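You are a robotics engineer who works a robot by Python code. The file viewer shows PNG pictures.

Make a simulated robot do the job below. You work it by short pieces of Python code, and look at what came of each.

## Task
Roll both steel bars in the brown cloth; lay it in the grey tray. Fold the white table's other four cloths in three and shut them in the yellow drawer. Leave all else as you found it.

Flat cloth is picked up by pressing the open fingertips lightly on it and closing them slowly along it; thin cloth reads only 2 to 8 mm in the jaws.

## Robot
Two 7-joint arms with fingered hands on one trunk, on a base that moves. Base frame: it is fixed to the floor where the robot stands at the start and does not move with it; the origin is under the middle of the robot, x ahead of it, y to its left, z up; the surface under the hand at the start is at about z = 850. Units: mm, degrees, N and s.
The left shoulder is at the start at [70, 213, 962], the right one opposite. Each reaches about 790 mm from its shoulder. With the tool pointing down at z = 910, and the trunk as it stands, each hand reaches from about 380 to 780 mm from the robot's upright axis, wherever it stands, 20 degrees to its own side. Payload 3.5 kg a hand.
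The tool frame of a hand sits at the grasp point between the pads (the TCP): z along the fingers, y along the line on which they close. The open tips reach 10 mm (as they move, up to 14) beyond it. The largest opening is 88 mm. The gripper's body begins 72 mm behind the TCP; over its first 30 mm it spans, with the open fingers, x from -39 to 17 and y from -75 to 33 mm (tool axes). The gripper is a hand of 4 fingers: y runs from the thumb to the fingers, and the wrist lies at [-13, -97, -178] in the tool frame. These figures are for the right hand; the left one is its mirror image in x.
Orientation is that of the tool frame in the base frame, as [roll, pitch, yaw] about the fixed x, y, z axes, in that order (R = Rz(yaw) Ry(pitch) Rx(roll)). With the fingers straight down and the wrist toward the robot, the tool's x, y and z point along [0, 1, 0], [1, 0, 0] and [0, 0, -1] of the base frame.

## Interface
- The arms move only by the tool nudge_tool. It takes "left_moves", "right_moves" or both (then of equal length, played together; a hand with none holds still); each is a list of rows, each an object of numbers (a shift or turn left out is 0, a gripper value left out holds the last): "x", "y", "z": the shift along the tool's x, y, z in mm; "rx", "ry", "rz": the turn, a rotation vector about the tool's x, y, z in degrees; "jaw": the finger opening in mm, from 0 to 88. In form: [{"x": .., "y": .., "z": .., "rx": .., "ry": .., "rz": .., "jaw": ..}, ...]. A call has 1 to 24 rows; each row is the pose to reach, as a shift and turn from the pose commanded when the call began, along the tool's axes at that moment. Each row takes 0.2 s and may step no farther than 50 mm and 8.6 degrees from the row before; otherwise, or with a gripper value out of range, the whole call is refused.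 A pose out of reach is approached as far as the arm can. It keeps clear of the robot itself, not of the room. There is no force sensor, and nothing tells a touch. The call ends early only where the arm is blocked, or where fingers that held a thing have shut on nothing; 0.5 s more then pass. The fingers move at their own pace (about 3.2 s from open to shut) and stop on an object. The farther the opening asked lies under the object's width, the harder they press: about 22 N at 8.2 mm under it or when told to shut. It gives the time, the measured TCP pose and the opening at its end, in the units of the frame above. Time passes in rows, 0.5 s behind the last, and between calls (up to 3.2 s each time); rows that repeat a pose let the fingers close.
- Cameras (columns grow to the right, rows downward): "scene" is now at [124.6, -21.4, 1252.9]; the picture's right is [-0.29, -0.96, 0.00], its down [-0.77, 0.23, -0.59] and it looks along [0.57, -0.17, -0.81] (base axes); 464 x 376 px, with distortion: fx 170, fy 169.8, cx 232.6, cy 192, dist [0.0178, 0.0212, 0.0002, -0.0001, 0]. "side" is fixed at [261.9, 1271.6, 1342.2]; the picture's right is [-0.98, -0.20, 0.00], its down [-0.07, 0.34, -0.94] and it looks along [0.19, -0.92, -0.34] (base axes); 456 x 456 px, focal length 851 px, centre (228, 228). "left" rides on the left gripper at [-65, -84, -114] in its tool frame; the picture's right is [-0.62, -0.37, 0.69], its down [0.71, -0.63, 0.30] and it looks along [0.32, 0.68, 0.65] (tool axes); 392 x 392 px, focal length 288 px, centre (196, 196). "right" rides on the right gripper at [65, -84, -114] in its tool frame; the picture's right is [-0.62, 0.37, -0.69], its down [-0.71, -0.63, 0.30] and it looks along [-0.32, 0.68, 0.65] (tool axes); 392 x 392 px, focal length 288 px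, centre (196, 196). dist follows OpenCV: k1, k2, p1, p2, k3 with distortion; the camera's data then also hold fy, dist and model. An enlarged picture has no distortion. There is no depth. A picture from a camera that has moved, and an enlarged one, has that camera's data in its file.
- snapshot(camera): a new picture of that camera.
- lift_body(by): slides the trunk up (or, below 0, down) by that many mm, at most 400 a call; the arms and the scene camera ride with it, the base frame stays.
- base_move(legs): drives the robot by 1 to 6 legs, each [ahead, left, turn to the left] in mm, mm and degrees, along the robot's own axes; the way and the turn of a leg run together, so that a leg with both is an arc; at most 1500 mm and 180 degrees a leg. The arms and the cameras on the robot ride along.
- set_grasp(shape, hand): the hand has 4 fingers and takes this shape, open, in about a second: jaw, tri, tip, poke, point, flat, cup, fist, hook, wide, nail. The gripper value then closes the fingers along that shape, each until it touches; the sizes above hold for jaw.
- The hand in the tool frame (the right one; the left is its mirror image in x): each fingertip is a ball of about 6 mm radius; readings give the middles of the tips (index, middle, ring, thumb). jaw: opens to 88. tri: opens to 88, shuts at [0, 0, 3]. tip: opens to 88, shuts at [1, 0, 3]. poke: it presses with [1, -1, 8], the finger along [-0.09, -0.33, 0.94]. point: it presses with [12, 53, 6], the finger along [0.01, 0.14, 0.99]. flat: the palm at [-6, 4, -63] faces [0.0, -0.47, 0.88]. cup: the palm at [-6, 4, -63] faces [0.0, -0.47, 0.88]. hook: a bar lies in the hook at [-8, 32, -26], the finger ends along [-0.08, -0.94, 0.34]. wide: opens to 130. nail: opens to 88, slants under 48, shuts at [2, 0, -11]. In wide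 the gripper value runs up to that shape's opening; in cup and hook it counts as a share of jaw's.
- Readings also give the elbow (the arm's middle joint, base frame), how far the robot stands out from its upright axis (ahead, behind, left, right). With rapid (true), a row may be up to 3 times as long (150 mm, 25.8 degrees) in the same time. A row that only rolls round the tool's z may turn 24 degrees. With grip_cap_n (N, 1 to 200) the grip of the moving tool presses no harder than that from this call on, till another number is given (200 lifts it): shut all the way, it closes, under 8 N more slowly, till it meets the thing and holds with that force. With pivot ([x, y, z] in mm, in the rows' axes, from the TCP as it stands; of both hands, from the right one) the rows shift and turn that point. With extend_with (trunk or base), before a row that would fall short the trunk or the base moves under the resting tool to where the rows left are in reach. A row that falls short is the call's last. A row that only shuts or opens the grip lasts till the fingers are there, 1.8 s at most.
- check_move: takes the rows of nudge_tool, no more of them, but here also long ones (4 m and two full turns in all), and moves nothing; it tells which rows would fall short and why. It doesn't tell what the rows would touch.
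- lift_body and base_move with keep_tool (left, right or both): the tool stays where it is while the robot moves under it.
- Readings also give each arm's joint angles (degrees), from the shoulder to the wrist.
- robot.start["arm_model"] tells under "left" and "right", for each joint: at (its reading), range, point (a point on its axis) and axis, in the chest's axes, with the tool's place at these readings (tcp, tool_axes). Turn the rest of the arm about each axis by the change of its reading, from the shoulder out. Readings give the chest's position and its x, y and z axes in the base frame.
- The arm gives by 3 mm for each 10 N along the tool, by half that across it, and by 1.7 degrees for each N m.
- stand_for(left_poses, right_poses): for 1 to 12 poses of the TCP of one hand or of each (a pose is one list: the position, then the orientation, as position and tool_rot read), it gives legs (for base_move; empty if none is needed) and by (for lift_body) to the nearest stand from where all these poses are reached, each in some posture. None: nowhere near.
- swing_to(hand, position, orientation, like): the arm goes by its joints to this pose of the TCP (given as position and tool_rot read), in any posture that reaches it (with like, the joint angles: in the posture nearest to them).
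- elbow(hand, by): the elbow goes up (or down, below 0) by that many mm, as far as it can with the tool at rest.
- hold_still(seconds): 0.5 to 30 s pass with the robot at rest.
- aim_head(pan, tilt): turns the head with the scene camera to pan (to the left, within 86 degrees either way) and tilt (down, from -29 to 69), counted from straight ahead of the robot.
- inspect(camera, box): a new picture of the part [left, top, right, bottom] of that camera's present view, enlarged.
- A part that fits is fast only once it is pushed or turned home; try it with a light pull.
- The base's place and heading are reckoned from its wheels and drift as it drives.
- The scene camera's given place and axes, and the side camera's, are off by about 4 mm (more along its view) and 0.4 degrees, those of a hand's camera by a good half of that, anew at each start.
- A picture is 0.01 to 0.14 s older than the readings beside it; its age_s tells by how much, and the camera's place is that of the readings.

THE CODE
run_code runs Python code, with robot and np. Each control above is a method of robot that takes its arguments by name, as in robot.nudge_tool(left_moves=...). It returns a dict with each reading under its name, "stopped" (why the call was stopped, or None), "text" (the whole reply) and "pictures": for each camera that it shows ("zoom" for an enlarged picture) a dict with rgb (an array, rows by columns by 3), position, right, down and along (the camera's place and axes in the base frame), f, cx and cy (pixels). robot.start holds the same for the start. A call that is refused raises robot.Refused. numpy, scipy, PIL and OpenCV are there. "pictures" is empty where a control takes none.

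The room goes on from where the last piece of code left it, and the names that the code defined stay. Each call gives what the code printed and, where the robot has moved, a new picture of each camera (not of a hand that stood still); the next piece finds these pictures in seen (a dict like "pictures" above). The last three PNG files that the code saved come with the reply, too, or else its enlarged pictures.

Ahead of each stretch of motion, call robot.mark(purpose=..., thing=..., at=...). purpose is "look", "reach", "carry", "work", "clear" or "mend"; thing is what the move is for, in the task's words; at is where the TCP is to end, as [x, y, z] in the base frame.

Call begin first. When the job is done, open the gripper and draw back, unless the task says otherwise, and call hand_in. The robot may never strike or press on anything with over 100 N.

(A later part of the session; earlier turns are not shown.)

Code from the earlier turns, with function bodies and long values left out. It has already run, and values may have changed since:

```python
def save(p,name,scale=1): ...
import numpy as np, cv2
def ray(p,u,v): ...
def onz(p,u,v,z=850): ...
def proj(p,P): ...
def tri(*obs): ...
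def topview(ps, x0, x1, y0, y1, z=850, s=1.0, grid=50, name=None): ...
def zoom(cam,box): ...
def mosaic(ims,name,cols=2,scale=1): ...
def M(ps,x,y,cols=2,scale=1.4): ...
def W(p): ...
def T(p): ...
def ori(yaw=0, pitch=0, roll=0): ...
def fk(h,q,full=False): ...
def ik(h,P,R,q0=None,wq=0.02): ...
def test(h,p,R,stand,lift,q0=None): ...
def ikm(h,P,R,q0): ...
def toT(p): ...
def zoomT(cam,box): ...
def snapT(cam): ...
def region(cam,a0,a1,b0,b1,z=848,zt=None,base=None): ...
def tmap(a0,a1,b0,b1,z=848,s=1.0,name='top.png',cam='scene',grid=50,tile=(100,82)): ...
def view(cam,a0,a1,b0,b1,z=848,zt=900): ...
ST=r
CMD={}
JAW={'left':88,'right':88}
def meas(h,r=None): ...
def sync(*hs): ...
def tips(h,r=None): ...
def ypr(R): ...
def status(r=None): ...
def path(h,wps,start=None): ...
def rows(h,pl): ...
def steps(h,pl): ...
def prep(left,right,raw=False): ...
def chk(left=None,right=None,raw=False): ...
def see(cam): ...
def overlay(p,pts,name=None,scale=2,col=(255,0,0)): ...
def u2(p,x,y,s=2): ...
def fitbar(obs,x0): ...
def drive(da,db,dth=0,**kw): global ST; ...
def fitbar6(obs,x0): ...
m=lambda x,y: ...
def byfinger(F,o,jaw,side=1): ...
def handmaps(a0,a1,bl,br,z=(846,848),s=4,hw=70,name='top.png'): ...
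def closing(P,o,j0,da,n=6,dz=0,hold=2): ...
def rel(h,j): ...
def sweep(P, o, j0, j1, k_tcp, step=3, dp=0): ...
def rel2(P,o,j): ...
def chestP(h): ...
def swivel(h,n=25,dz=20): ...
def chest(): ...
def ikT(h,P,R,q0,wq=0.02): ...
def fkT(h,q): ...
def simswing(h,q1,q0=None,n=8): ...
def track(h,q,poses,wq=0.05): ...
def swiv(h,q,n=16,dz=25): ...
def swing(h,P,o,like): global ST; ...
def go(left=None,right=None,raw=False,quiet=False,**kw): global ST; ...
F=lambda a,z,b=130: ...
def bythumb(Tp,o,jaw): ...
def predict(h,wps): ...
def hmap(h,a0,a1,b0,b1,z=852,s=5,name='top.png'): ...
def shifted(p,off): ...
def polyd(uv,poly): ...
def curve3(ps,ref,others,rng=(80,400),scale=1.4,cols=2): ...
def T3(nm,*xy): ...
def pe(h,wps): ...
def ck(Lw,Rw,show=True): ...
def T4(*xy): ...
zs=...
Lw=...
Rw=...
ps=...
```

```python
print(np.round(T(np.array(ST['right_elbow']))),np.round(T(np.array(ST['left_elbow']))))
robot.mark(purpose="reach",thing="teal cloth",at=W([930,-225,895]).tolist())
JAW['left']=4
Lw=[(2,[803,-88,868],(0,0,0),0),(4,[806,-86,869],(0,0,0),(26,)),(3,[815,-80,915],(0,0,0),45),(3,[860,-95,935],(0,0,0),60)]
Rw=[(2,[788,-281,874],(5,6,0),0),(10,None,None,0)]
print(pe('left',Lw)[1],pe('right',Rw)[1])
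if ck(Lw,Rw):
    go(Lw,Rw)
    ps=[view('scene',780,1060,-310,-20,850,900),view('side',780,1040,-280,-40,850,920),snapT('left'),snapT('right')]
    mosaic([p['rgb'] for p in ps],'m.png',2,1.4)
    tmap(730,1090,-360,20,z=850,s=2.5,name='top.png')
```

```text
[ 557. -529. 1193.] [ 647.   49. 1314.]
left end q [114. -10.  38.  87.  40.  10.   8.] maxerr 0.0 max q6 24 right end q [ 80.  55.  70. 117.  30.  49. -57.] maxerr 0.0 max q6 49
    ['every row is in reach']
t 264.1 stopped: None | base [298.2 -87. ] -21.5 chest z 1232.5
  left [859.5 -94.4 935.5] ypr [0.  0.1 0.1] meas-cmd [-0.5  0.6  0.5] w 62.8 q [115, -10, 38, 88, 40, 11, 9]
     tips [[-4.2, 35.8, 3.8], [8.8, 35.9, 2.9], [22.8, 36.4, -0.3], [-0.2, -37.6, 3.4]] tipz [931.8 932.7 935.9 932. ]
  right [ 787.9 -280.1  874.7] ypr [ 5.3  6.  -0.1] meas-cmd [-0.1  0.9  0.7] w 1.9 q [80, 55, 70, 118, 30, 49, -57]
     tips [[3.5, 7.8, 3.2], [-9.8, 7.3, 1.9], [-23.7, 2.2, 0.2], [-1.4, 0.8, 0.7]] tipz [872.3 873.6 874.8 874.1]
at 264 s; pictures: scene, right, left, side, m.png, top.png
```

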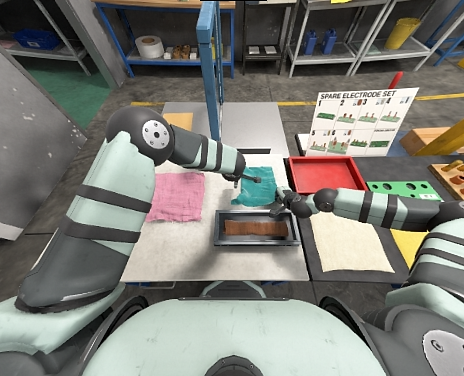

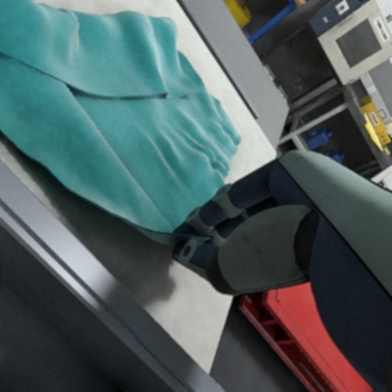

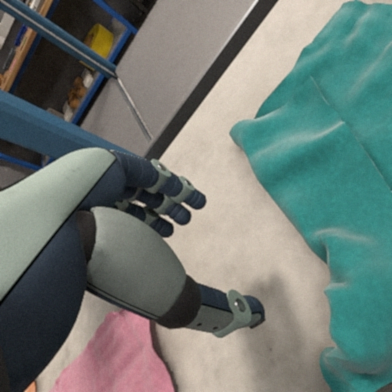

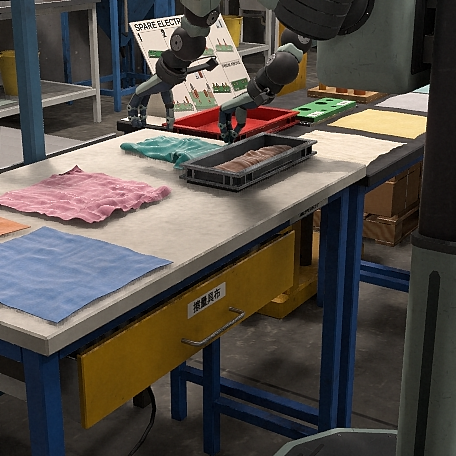

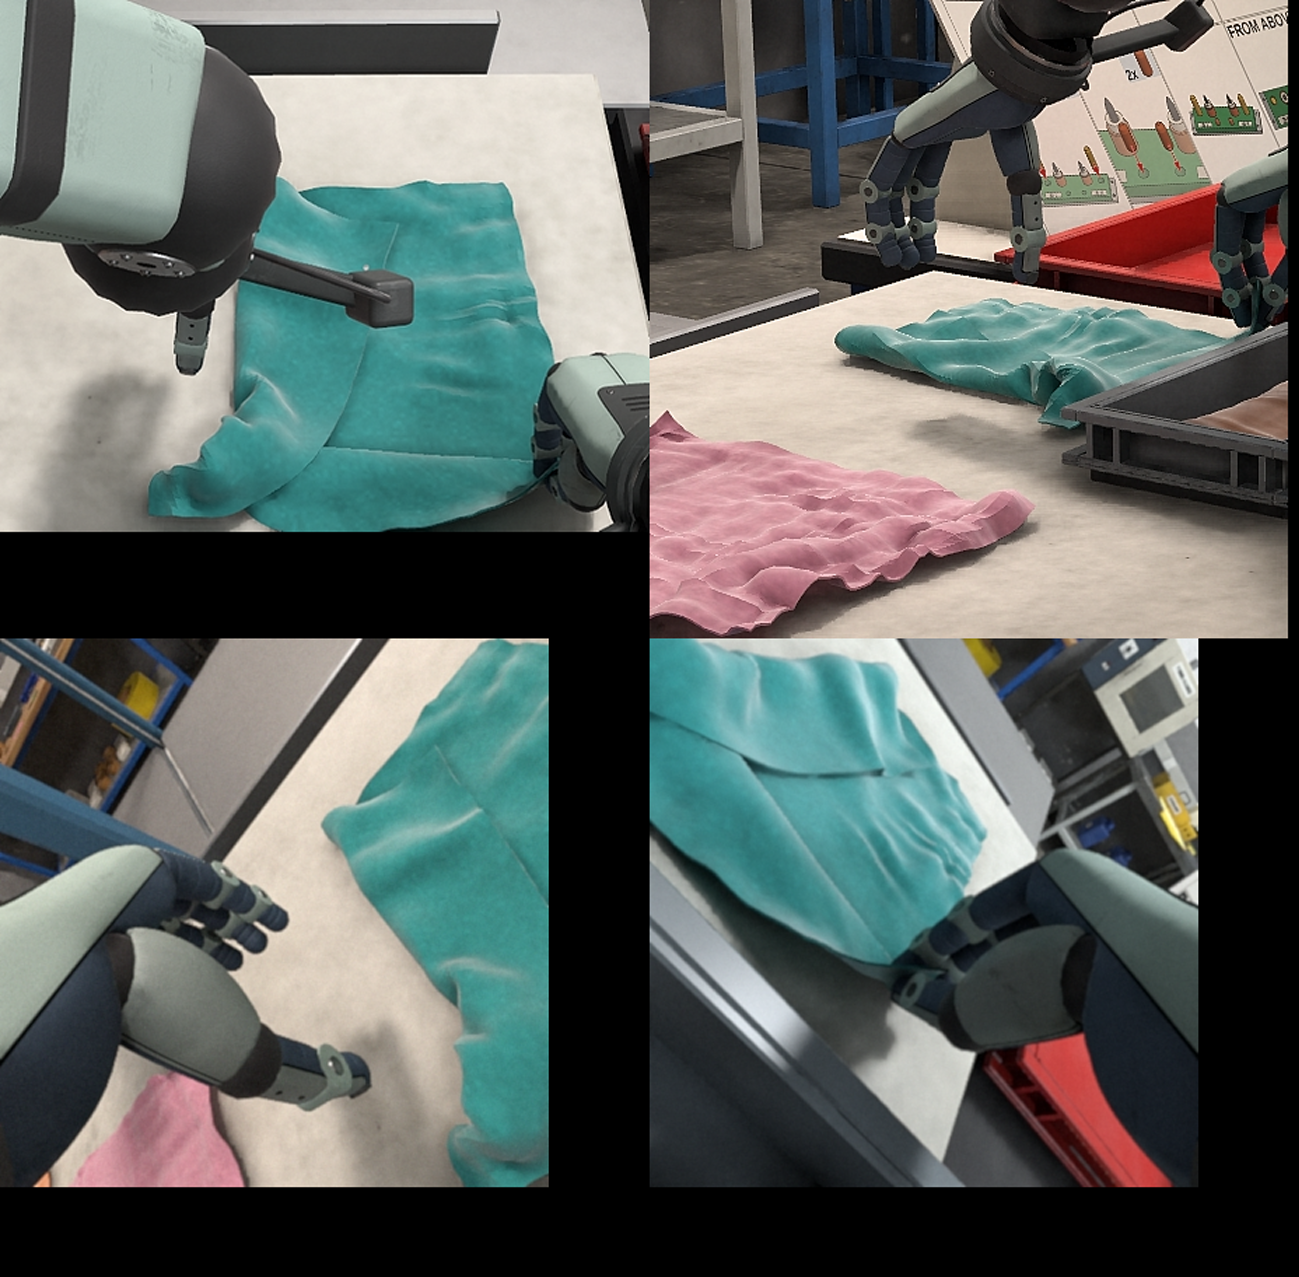

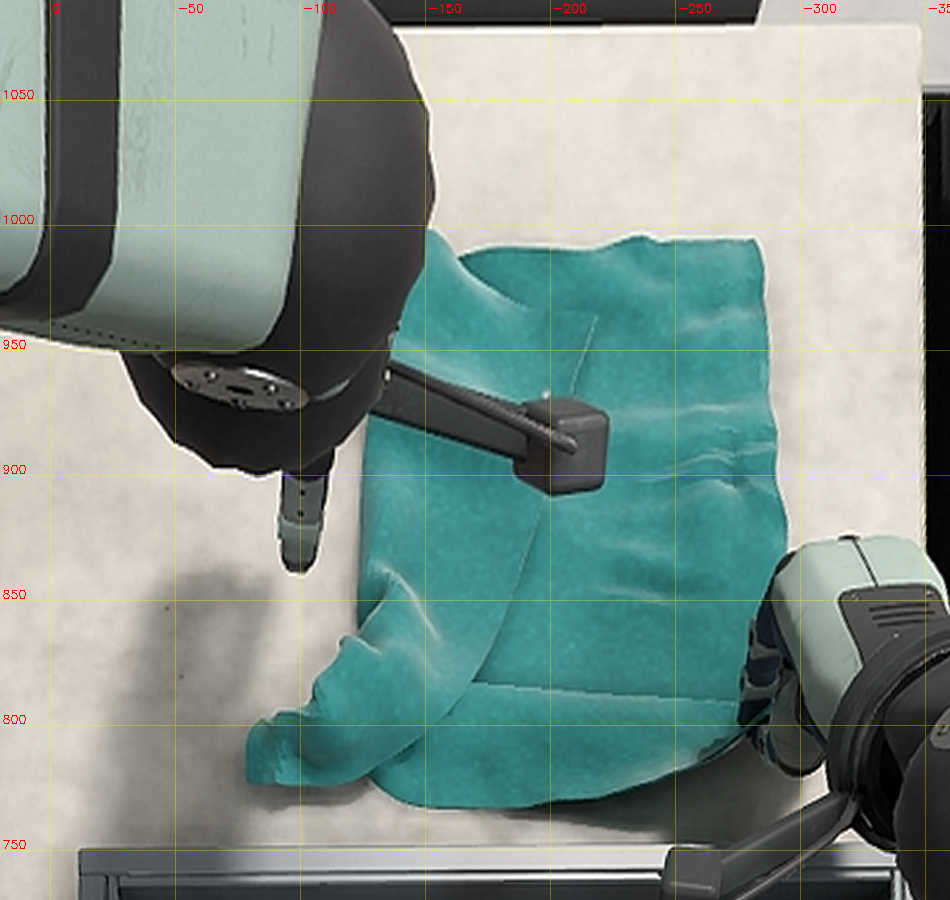

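```python
oL=(-90,-14,0); Rl=ori(*oL)
def tcpF(F,o,jaw,x=9): 
    return np.array(F,float)-ori(*o)@np.array([x,jaw/2+6,3.])
P0=tcpF([938,-228,875],oL,64);P1=tcpF([938,-224,858],oL,64);P2=tcpF([936,-172,858],oL,64)
print(P0,P1,P2)
Lw=[(13,P0,oL,64),(2,P1,oL,64),(5,P2,oL,64)]
print(pe('left',Lw)[1])
if ck(Lw,None):
    robot.mark(purpose="work",thing="teal cloth",at=W(P2).tolist())
    go(Lw,None)
    ps=[view('scene',780,1060,-310,-20,850,900),view('side',860,1000,-240,-100,850,920),snapT('left'),snapT('right')]
    mosaic([p['rgb'] for p in ps],'m.png',2,1.4)
```

```text
[ 929.         -191.85452809  887.10391921] [ 929.         -187.85452809  870.10391921] [ 927.         -135.85452809  870.10391921]
left end q [ 79. -18.  20.  11.   0. -57. -78.] maxerr 40.8 max q6 7
    ['left hand would fall short: row 10, 11, 12, 13, 14, 15, 16, 17, 18, 19, 20 (row 10: joint 2 at its end (1 is at the shoulder); short by 7.0 mm and 7.0 degrees; no clear posture reaches the last pose f']
at 264 s; pictures: scene, side
```

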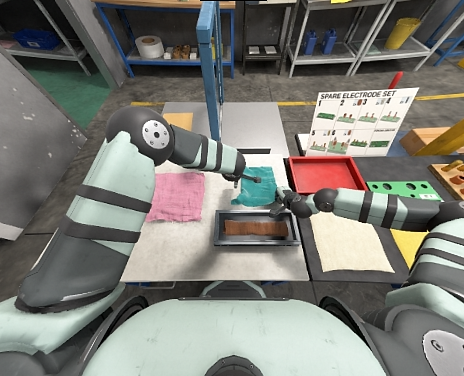

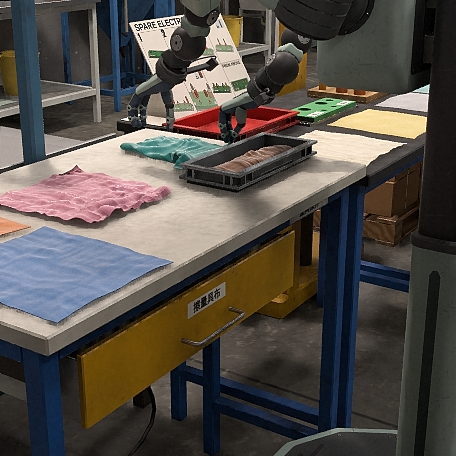

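```python
for oL in ((-55,-8,0),(-55,-8,12),(-65,-8,15),(-45,-6,8),(-75,-8,20)):
    P0=tcpF([935,-226,875],oL,56,-5);P1=tcpF([935,-222,858],oL,56,-5);P2=tcpF([935,-170,858],oL,56,-5)
    Lw=[(10,P0,oL,56),(2,P1,oL,56),(5,P2,oL,56)]
    Rl=ori(*oL)
    print(oL,np.round(P1),'cam',np.round(P1+Rl@np.array([-65,-84,-114.])),'tipz',[round((P1+Rl@np.array(t))[2],1) for t in ([-5,34,3],[9,34,3],[23,34,0],[0,-34,3])],pe('left',Lw)[1]); ck(Lw,None)
```

```text
(-55, -8, 0) [ 920. -192.  866.] cam [ 828. -174.  990.] tipz [np.float64(858.0), np.float64(858.0), np.float64(861.0), np.float64(867.5)] left end q [ 87. -15.  24.  33.   5. -33. -50.] maxerr 10.2 max q6 7
    ['left hand would fall short: row 10, 11, 12, 13, 14 (row 10: joint 2 at its end (1 is at the shoulder); short by 5.0 mm and 4.0 degrees; another posture of the arm reaches the last pose; with extend_wi']
(-55, -8, 12) [ 920. -192.  867.] cam [ 808. -186.  975.] tipz [np.float64(858.0), np.float64(860.9), np.float64(866.7), np.float64(868.5)] left end q [ 88. -11.  48.  43.  30. -11. -78.] maxerr 6.2 max q6 7
    ['every row is in reach']
(-65, -8, 15) [ 925. -190.  867.] cam [ 811. -166.  971.] tipz [np.float64(858.0), np.float64(861.6), np.float64(868.0), np.float64(868.7)] left end q [ 89. -10.  43.  44.  22. -15. -84.] maxerr 3.9 max q6 8
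    ['every row is in reach']
(-45, -6, 8) [ 915. -195.  865.] cam [ 806. -200.  977.] tipz [np.float64(858.0), np.float64(859.9), np.float64(864.8), np.float64(865.8)] left end q [ 87.  -9.  53.  46.  32.  -5. -70.] maxerr 3.4 max q6 7
    ['every row is in reach']
(-75, -8, 20) [ 930. -189.  867.] cam [ 815. -146.  963.] tipz [np.float64(858.0), np.float64(862.7), np.float64(870.3), np.float64(869.2)] left end q [ 92. -11.  33.  47.  11. -16. -85.] maxerr 0.4 max q6 8
    ['every row is in reach']
at 264 s; pictures: scene, side
```

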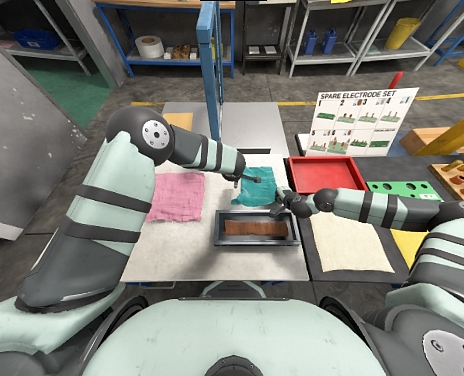

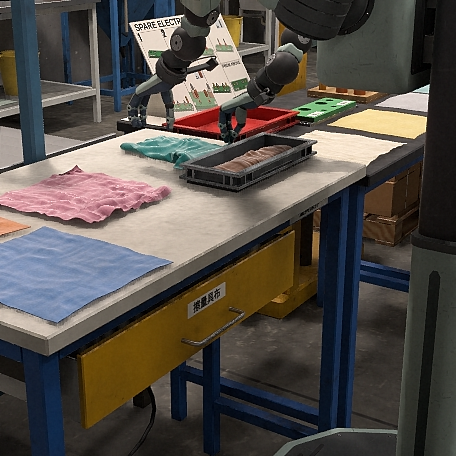

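```python
oL=(-65,-9,14)
P0=tcpF([930,-224,878],oL,60,-5);P1=tcpF([930,-220,858],oL,60,-5);P2=tcpF([930,-165,858],oL,60,-5)
Lw=[(10,P0,oL,60),(2,P1,oL,60),(5,P2,oL,60)]
if ck(Lw,None):
    robot.mark(purpose="work",thing="teal cloth",at=W(P2).tolist())
    go(Lw,None)
    ps=[view('scene',780,1060,-310,-20,850,900),view('side',860,1000,-240,-100,850,920),snapT('left'),snapT('right')]
    mosaic([p['rgb'] for p in ps],'m.png',2,1.4)
```

```text
['every row is in reach']
t 268.1 stopped: None | base [298.2 -87. ] -21.5 chest z 1234.7
  left [ 918.9 -131.2  868. ] ypr [-65.2  -8.7  14.1] meas-cmd [-0.   0.4  0.3] w 62.8 q [95, -14, 24, 51, 7, -17, -64]
     tips [[-4.2, 35.8, 3.8], [8.8, 35.9, 2.9], [22.8, 36.4, -0.3], [-0.2, -37.6, 3.4]] tipz [857.9 861.9 868.2 870.4]
  right [ 787.8 -280.4  874.5] ypr [ 5.3  6.  -0.1] meas-cmd [-0.2  0.6  0.5] w 1.9 q [80, 55, 70, 117, 29, 49, -57]
     tips [[3.5, 7.8, 3.2], [-9.8, 7.3, 1.9], [-23.7, 2.2, 0.2], [-1.4, 0.8, 0.7]] tipz [872.1 873.4 874.6 873.9]
at 268 s; pictures: scene, left, side, m.png
```

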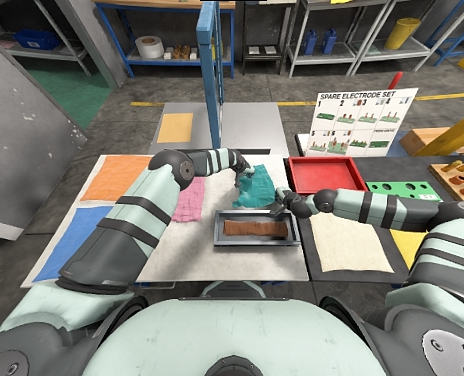

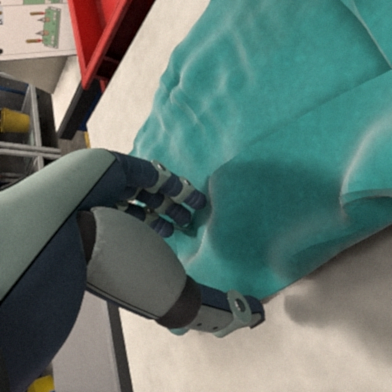

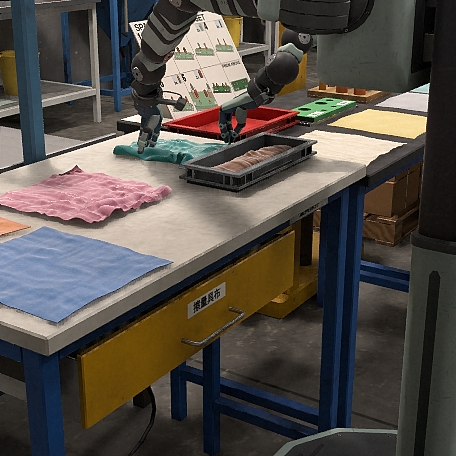

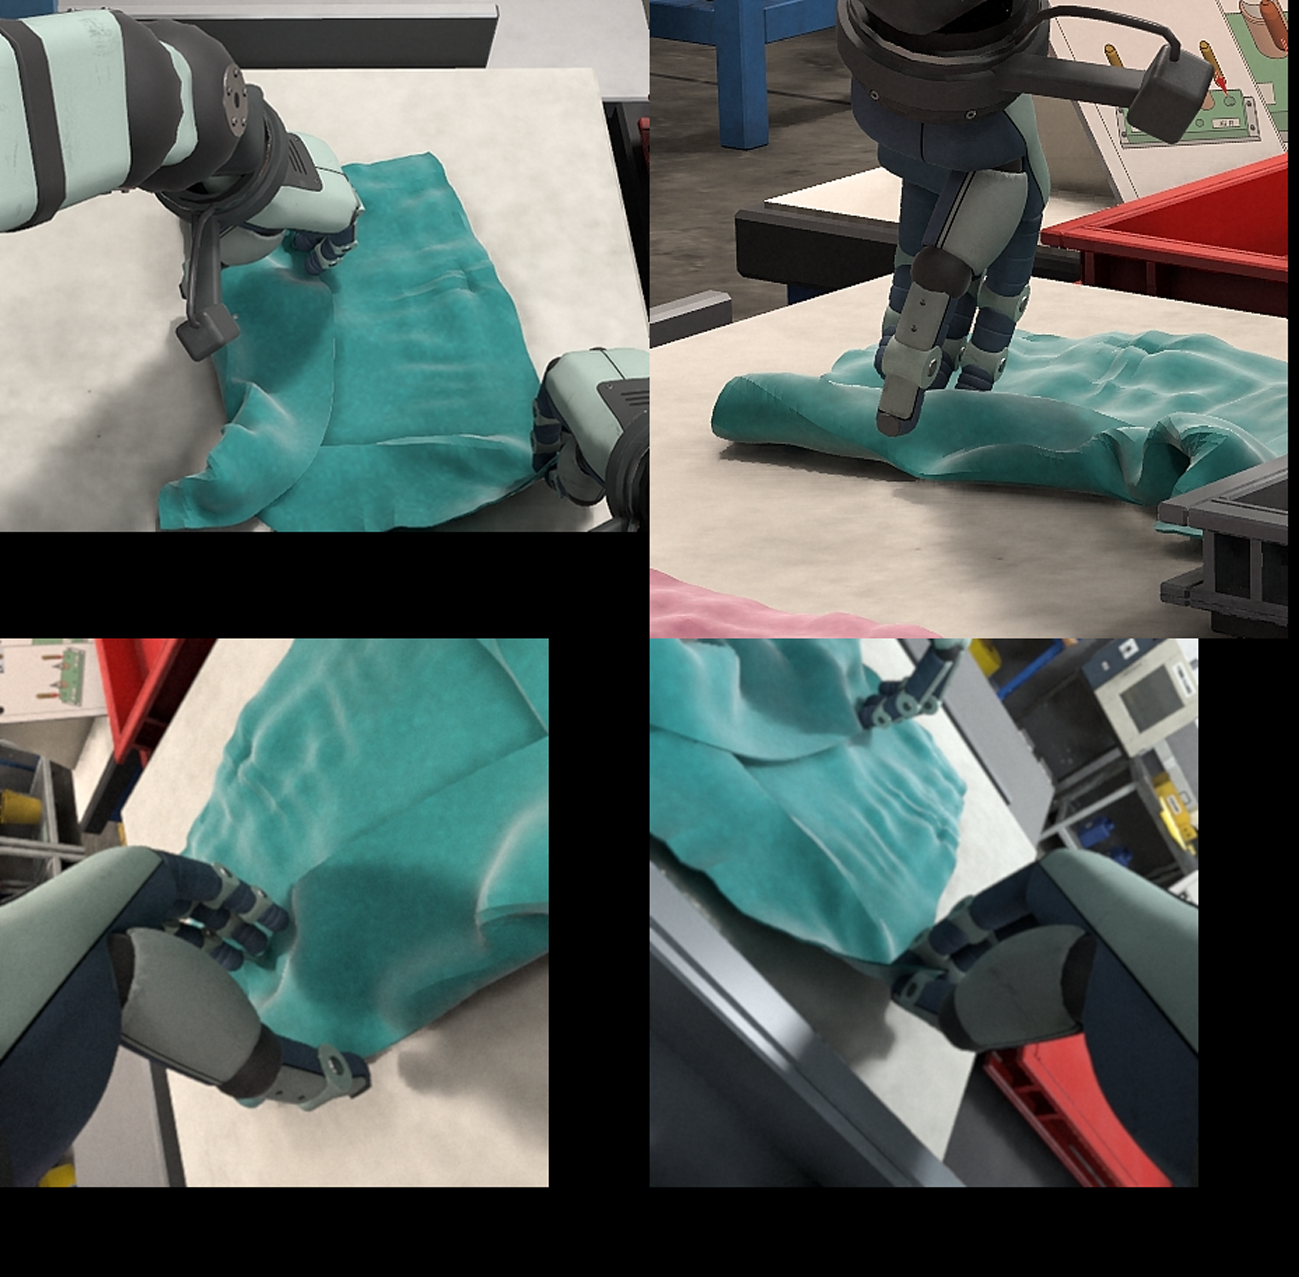

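```python
zs=[zoomT('left',[140,140,280,280]),zoomT('right',[100,0,200,100]),view('scene',900,980,-200,-100,850,880),view('side',900,970,-180,-110,850,890)]
mosaic([p['rgb'] for p in zs],'m.png',2,1.4)
hmap('left',780,1020,-300,-60,z=853,s=4,name='top.png')
```

```text
at 268 s; pictures: m.png, top.png
```

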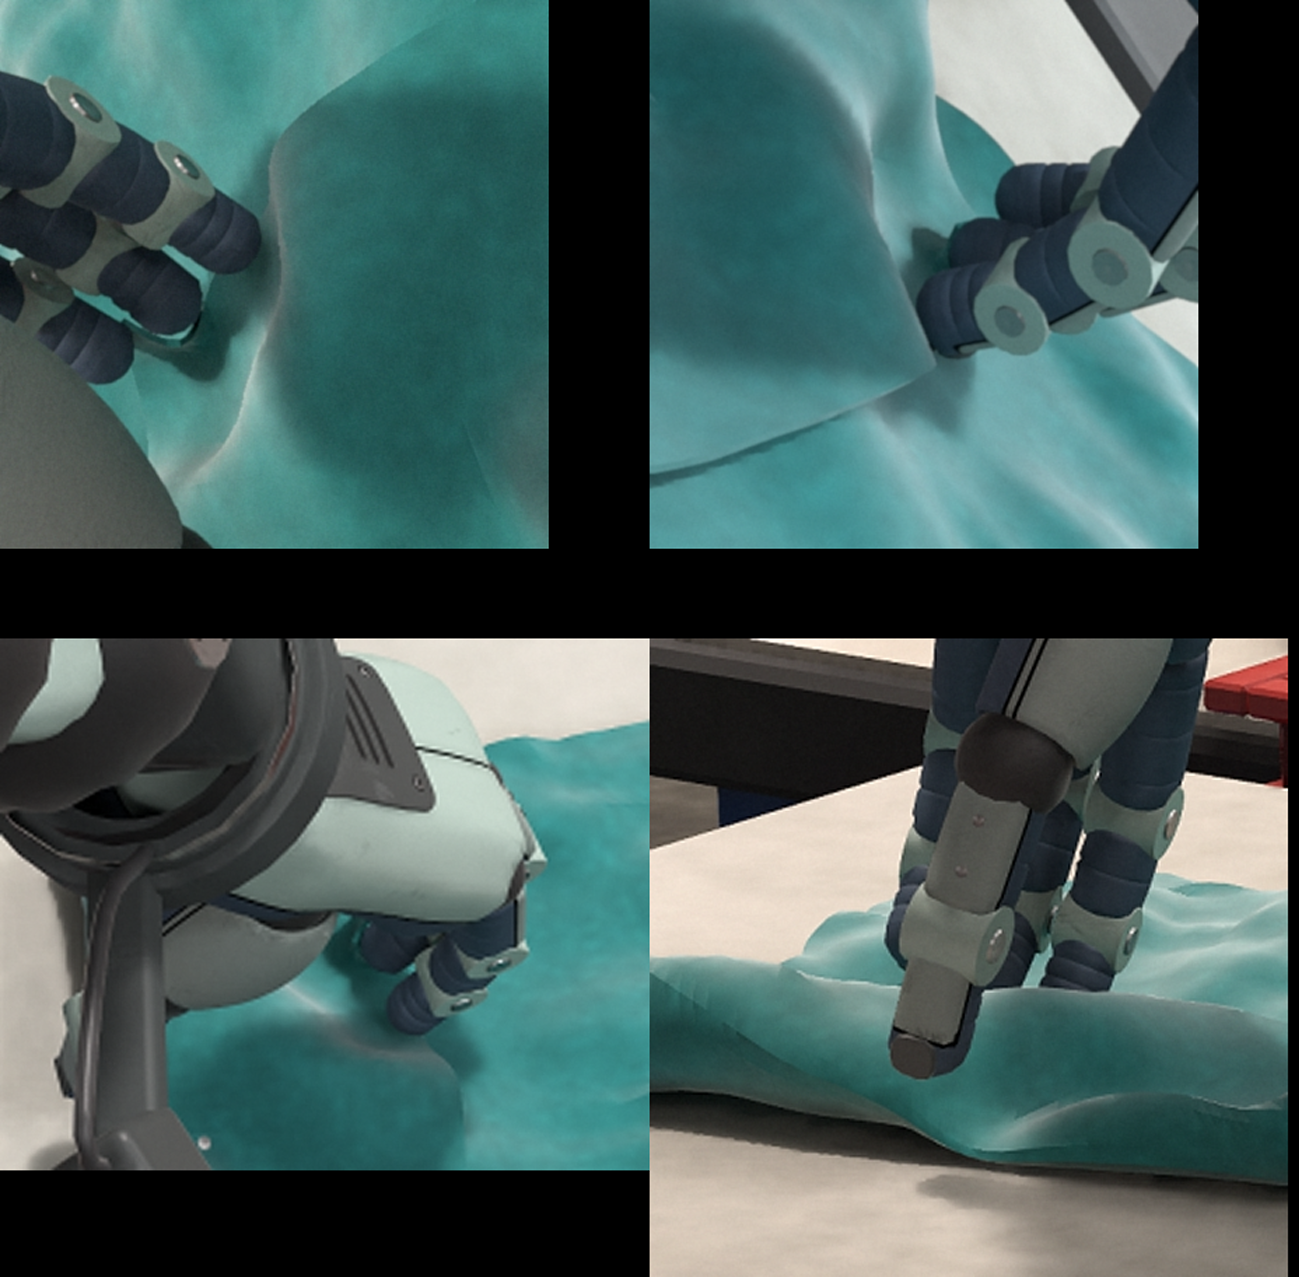

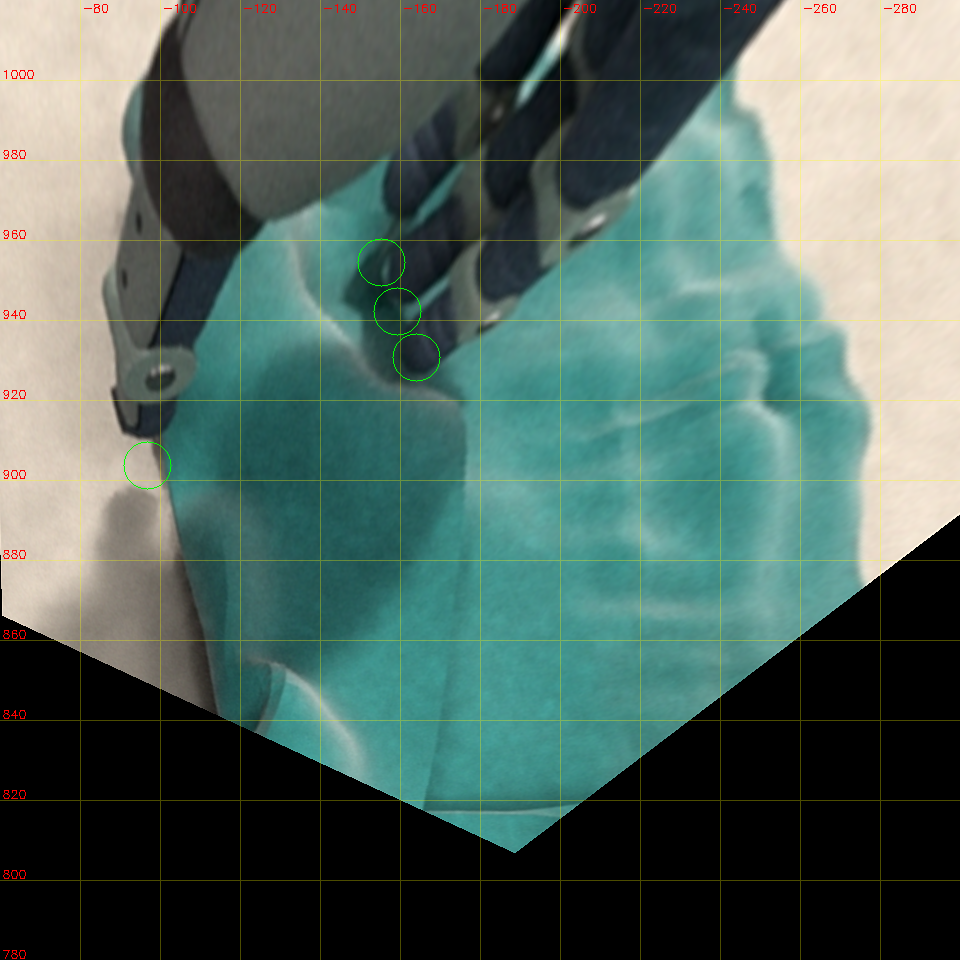

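```python
Lw=[]
for k,j in enumerate((54,48,42,36,30,24,18,12,6,0)):
    Lw.append((1,tcpF([928-0.5*k,-164+1.2*k,858+0.15*k],oL,max(j,5),-5),oL,j))
Lw.append((2,None,None,0))
go(Lw,None,grip_cap_n=12)
P=CMD['left'][0].copy()
go([(3,P+[3,8,35],oL,0)],None)
zs=[zoomT('left',[120,120,300,300]),zoomT('right',[40,0,200,160]),view('scene',800,1020,-260,-60,850,900),view('side',860,1000,-200,-100,850,920)]
mosaic([p['rgb'] for p in zs],'m.png',2,1.4)
```

```text
t 272.2 stopped: None | base [298.2 -87. ] -21.5 chest z 1234.7
  left [ 923.5 -143.5  865.2] ypr [-65.2  -8.7  14.1] meas-cmd [-0.5  0.9  0.5] w 0.0 q [93, -16, 24, 45, 8, -20, -64]
     tips [[-7.2, 3.2, 3.6], [10.3, 3.0, 5.0], [22.3, -2.0, -0.3], [0.8, -5.1, 3.6]] tipz [859.5 862.4 871.1 862.7]
  right [ 787.7 -280.3  874.6] ypr [ 5.3  6.  -0.1] meas-cmd [-0.3  0.7  0.6] w 1.9 q [80, 55, 70, 117, 29, 49, -57]
     tips [[3.5, 7.8, 3.2], [-9.8, 7.3, 1.9], [-23.7, 2.2, 0.2], [-1.4, 0.8, 0.7]] tipz [872.2 873.5 874.7 874. ]
t 273.2 stopped: None | base [298.2 -87. ] -21.5 chest z 1234.6
  left [ 925.3 -135.9  901. ] ypr [-65.2  -8.7  14.1] meas-cmd [-1.7  0.5  1.3] w 0.0 q [100, -14, 25, 52, 8, -20, -63]
     tips [[-7.2, 3.2, 3.6], [10.3, 3.0, 5.0], [22.3, -2.0, -0.3], [0.8, -5.1, 3.6]] tipz [895.3 898.2 906.9 898.5]
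  right [ 787.6 -280.1  874.7] ypr [ 5.3  6.  -0.1] meas-cmd [-0.4  0.9  0.7] w 1.9 q [80, 55, 70, 117, 29, 49, -57]
     tips [[3.5, 7.8, 3.2], [-9.8, 7.3, 1.9], [-23.7, 2.2, 0.2], [-1.4, 0.8, 0.7]] tipz [872.3 873.6 874.8 874.1]
at 273 s; pictures: scene, left, side, m.png
```

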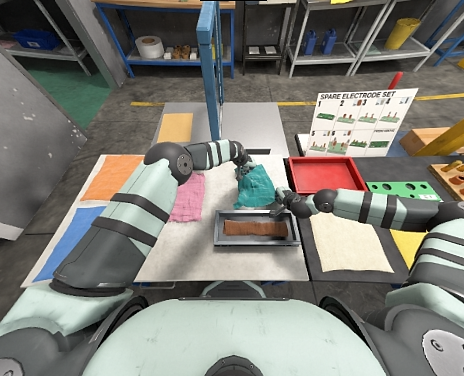

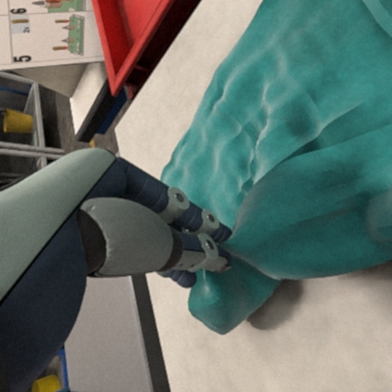

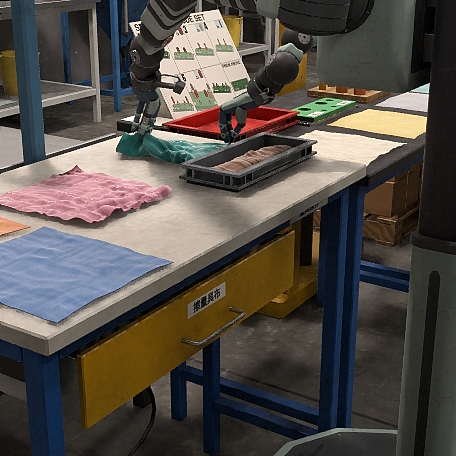

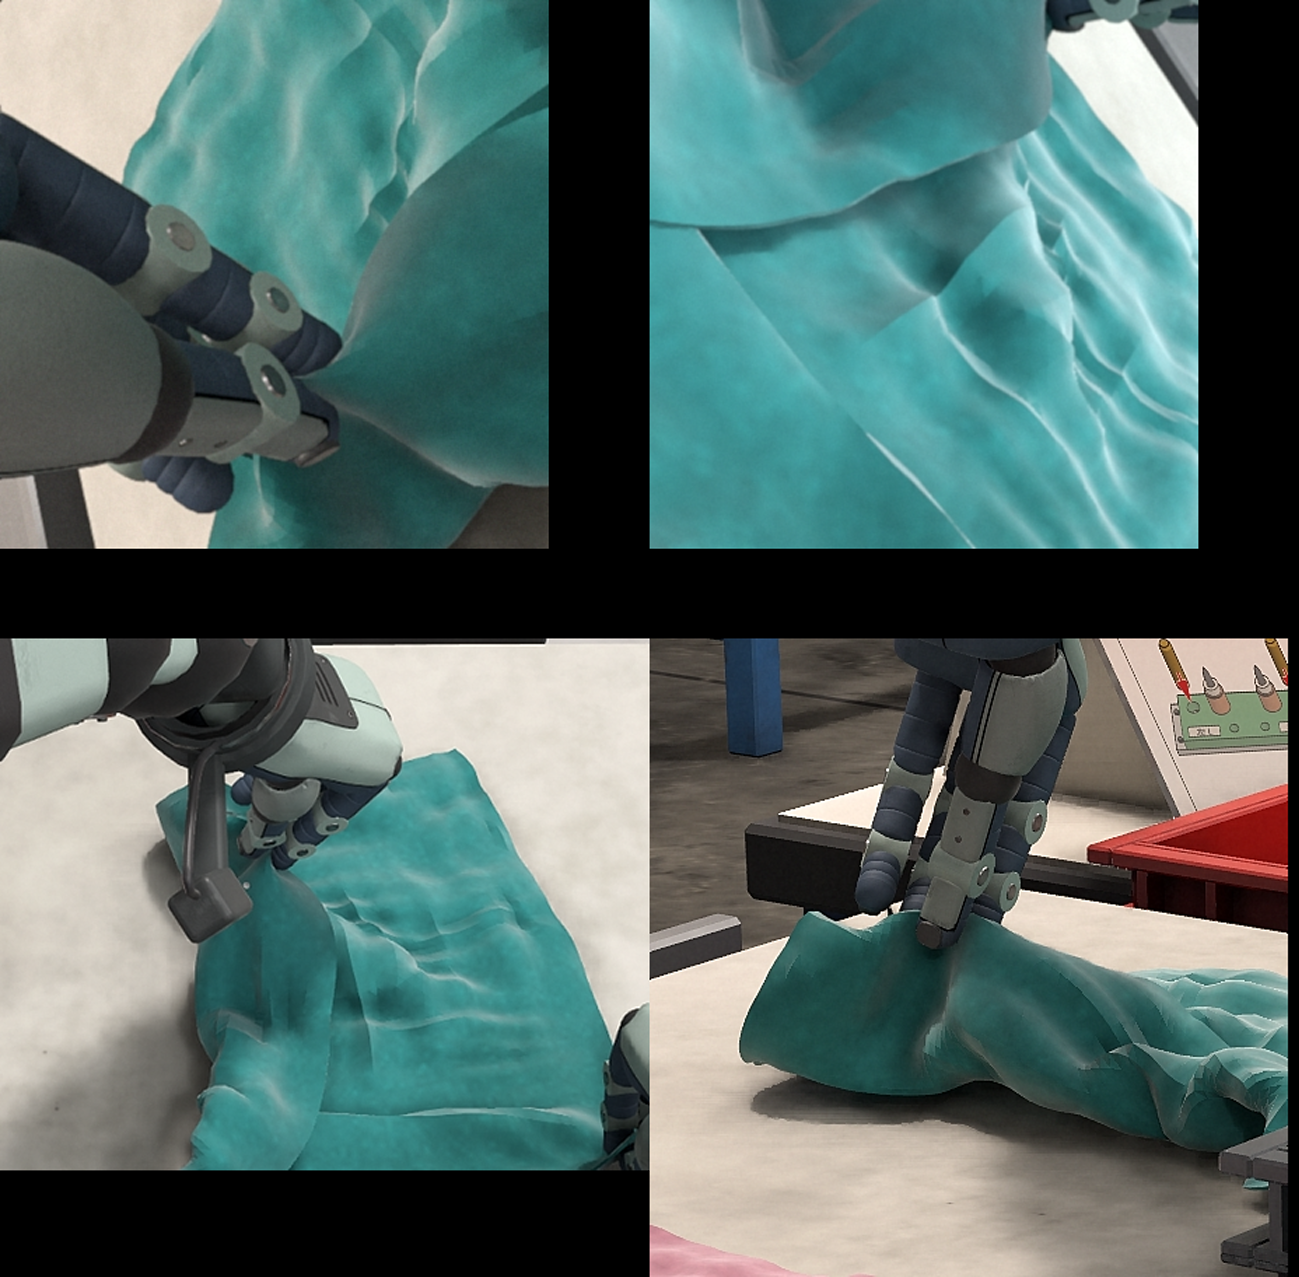

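```python
Lw=[(3,[932,-128,950],(-62,-4,12),0),(4,[958,-76,928],(-55,8,10),0)]
if ck(Lw,None):
    go(Lw,None)
    ps=[view('scene',760,1060,-310,-10,850,900),view('side',780,1040,-260,-40,850,940),snapT('left'),snapT('right')]
    mosaic([p['rgb'] for p in ps],'m.png',2,1.4)
```

```text
['every row is in reach']
t 275.2 stopped: None | base [298.2 -87. ] -21.5 chest z 1234.8
  left [956.3 -74.7 929. ] ypr [-54.9   8.   10.1] meas-cmd [-1.7  1.3  1. ] w 0.0 q [103, 3, 29, 65, -4, -6, -62]
     tips [[-7.2, 3.2, 3.6], [10.3, 3.0, 5.0], [22.3, -2.0, -0.3], [0.8, -5.1, 3.6]] tipz [924.7 926.3 932.9 924.9]
  right [ 787.7 -280.   874.8] ypr [ 5.3  6.  -0.1] meas-cmd [-0.3  1.   0.8] w 1.9 q [80, 55, 70, 117, 29, 49, -57]
     tips [[3.5, 7.8, 3.2], [-9.8, 7.3, 1.9], [-23.7, 2.2, 0.2], [-1.4, 0.8, 0.7]] tipz [872.4 873.7 874.9 874.2]
at 275 s; pictures: scene, left, side, m.png
```

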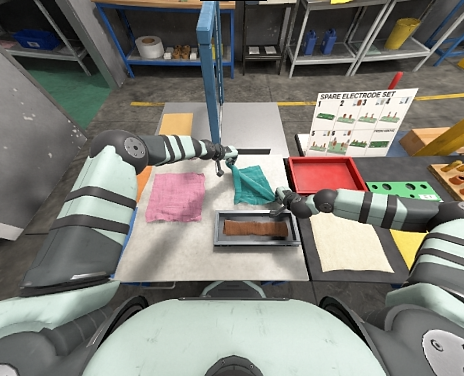

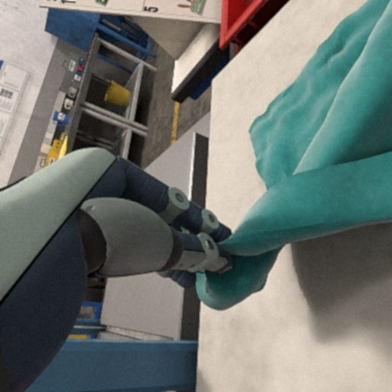

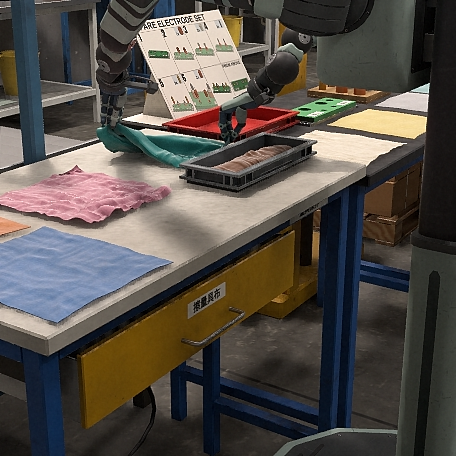

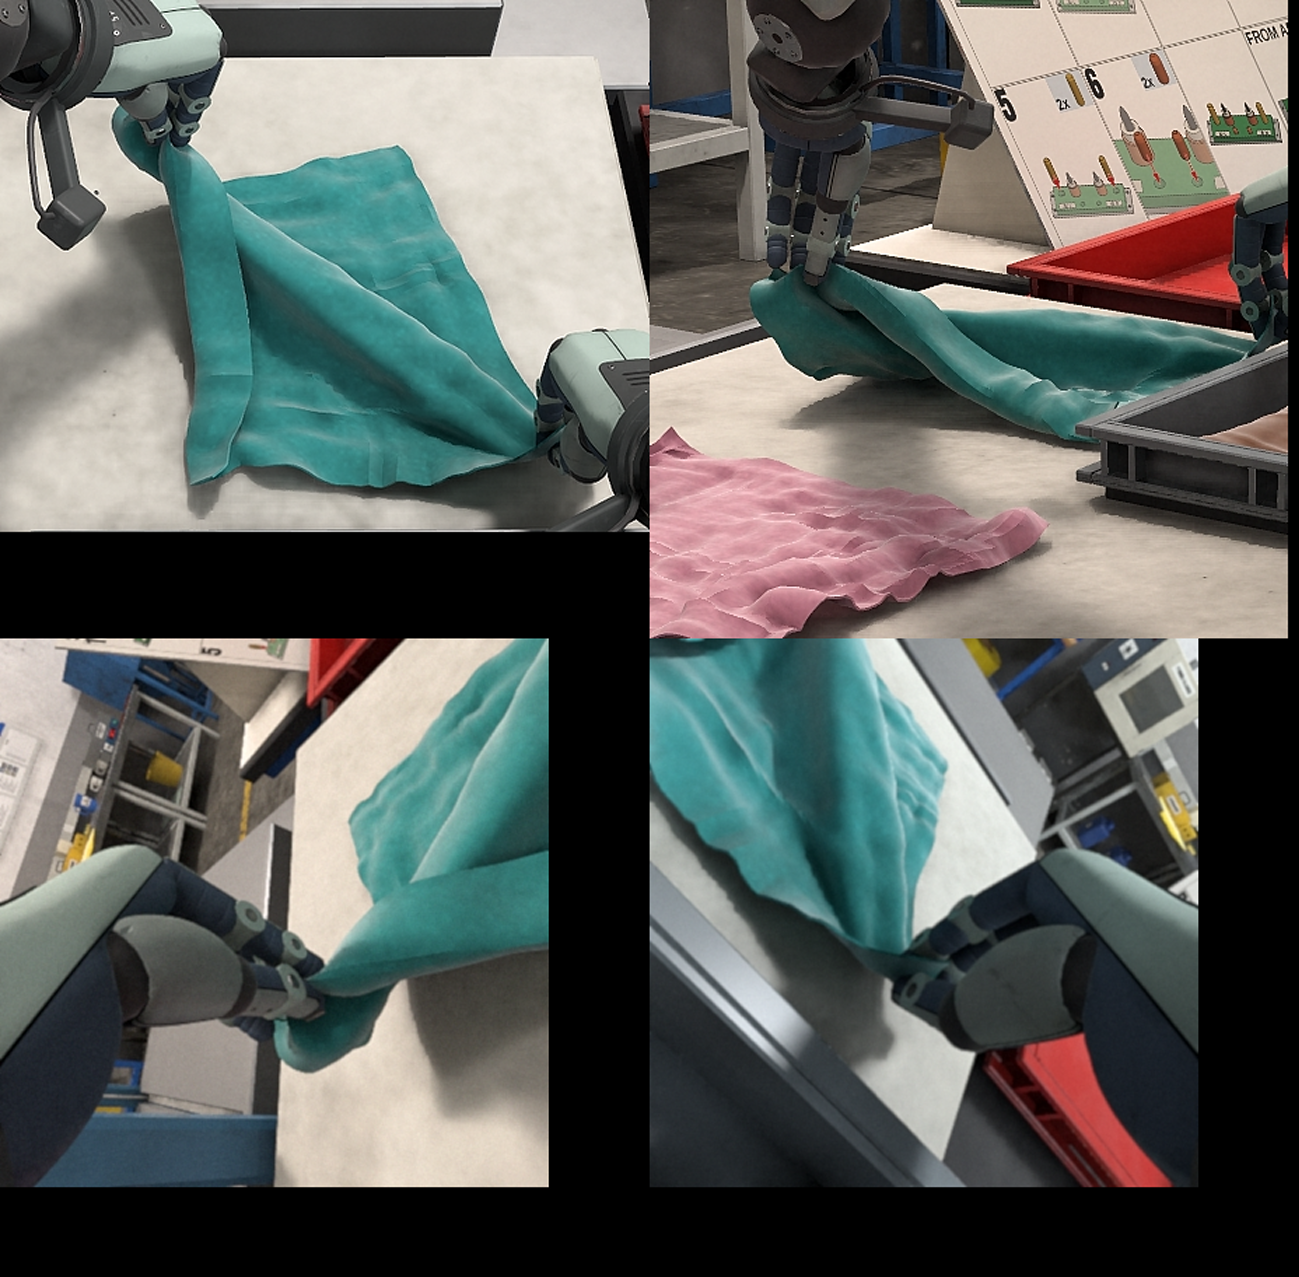

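```python
o2=(-65,42,5)
Lw=[(6,[965,-72,905],o2,0),(5,[965,-66,900],o2,(30,)),(2,[962,-55,915],(-65,38,5),40)]
print(pe('left',Lw)[1])
if ck(Lw,None):
    go(Lw,None)
    ps=[view('scene',760,1060,-310,-10,850,900),view('side',780,1040,-260,-40,850,940),snapT('left'),snapT('right')]
    mosaic([p['rgb'] for p in ps],'m.png',2,1.4)
```

```text
left end q [ 74.  17.  49.  41. -37. -26. -78.] maxerr 0.2 max q6 -6
    ['every row is in reach']
t 279.0 stopped: None | base [298.2 -87. ] -21.5 chest z 1233.1
  left [961.3 -54.2 915.6] ypr [-65.2  38.3   4.8] meas-cmd [-0.7  0.8  0.6] w 38.9 q [76, 14, 36, 38, -47, -20, -67]
     tips [[-5.1, 26.4, 4.3], [8.9, 25.7, 3.4], [23.0, 26.1, 0.7], [0.0, -26.3, 2.7]] tipz [928.3 929.5 932.8 897.2]
  right [ 787.7 -279.7  874.8] ypr [ 5.3  6.  -0.1] meas-cmd [-0.3  1.3  0.8] w 1.9 q [80, 55, 70, 117, 30, 49, -57]
     tips [[3.5, 7.8, 3.2], [-9.8, 7.3, 1.9], [-23.7, 2.2, 0.2], [-1.4, 0.8, 0.7]] tipz [872.4 873.7 874.9 874.2]
at 279 s; pictures: scene, left, side, m.png
```

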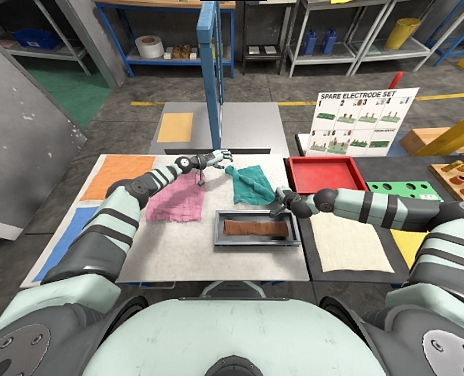

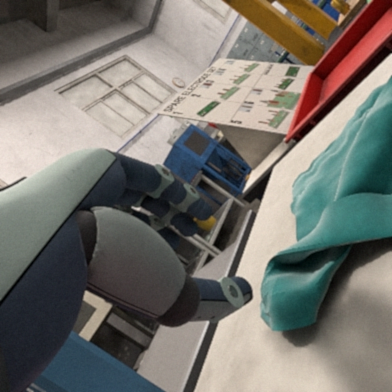

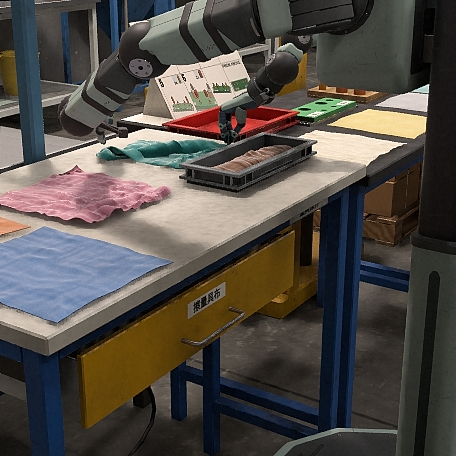

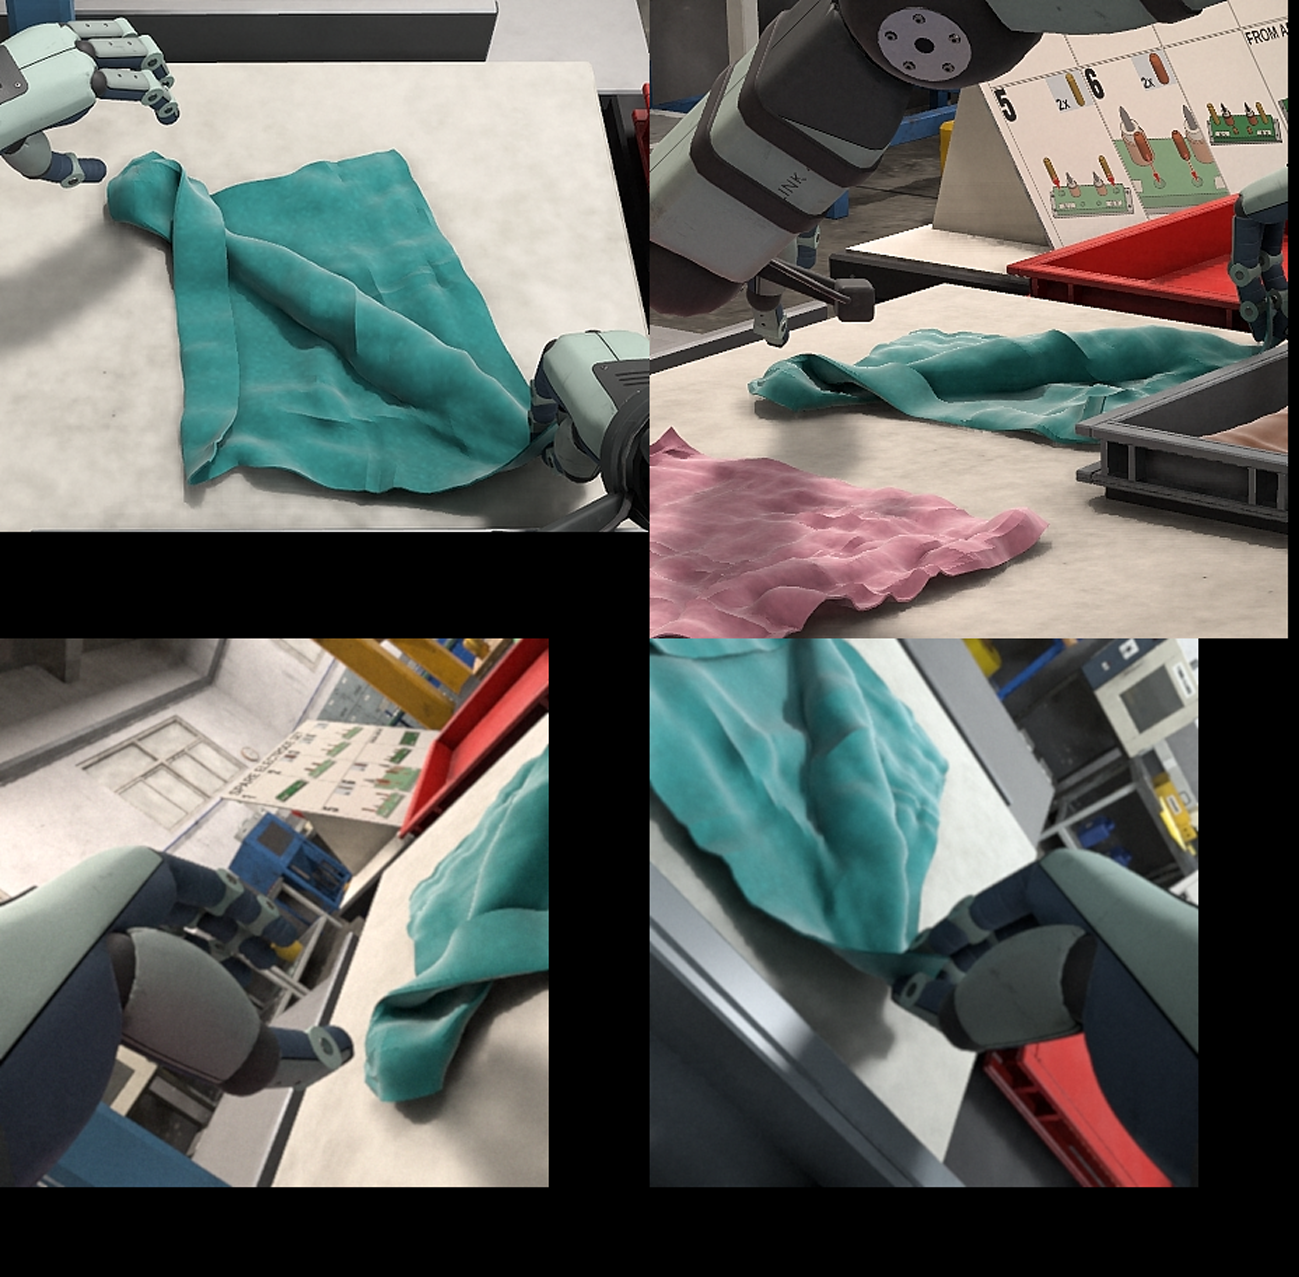

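```python
robot.mark(purpose="mend",thing="teal cloth",at=W([795,-90,862]).tolist())
Lw=[(3,[930,-60,945],(-60,25,3),36),(6,[795,-85,915],(-55,2,0),34)]
print(pe('left',Lw)[1])
if ck(Lw,None):
    go(Lw,None)
    ps=[view('scene',770,850,-140,-60,850,880),view('side',770,850,-130,-70,850,890),zoomT('left',[170,130,350,310]),snapT('left')]
    mosaic([p['rgb'] for p in ps],'m.png',2,1.4)
    hmap('left',750,870,-160,-40,z=855,s=7,name='top.png')
```

```text
left end q [115.   5.  25. 102.  -6.   9. -53.] maxerr 0.1 max q6 9
    ['every row is in reach']
t 281.8 stopped: None | base [298.2 -87. ] -21.5 chest z 1233.0
  left [794.2 -85.  915.2] ypr [-55.1   2.1   0.2] meas-cmd [-0.8 -0.   0.2] w 33.8 q [117, 3, 22, 103, -9, 10, -52]
     tips [[-5.0, 23.6, 3.9], [8.7, 23.7, 3.3], [23.6, 23.4, 0.5], [0.8, -23.2, 2.3]] tipz [912.1 912.8 915.6 912.1]
  right [ 787.6 -280.1  874.7] ypr [ 5.3  6.  -0.1] meas-cmd [-0.4  0.9  0.7] w 1.9 q [80, 55, 70, 117, 30, 49, -57]
     tips [[3.5, 7.8, 3.2], [-9.8, 7.3, 1.9], [-23.7, 2.2, 0.2], [-1.4, 0.8, 0.7]] tipz [872.3 873.6 874.8 874.1]
at 282 s; pictures: scene, left, side, m.png, top.png
```

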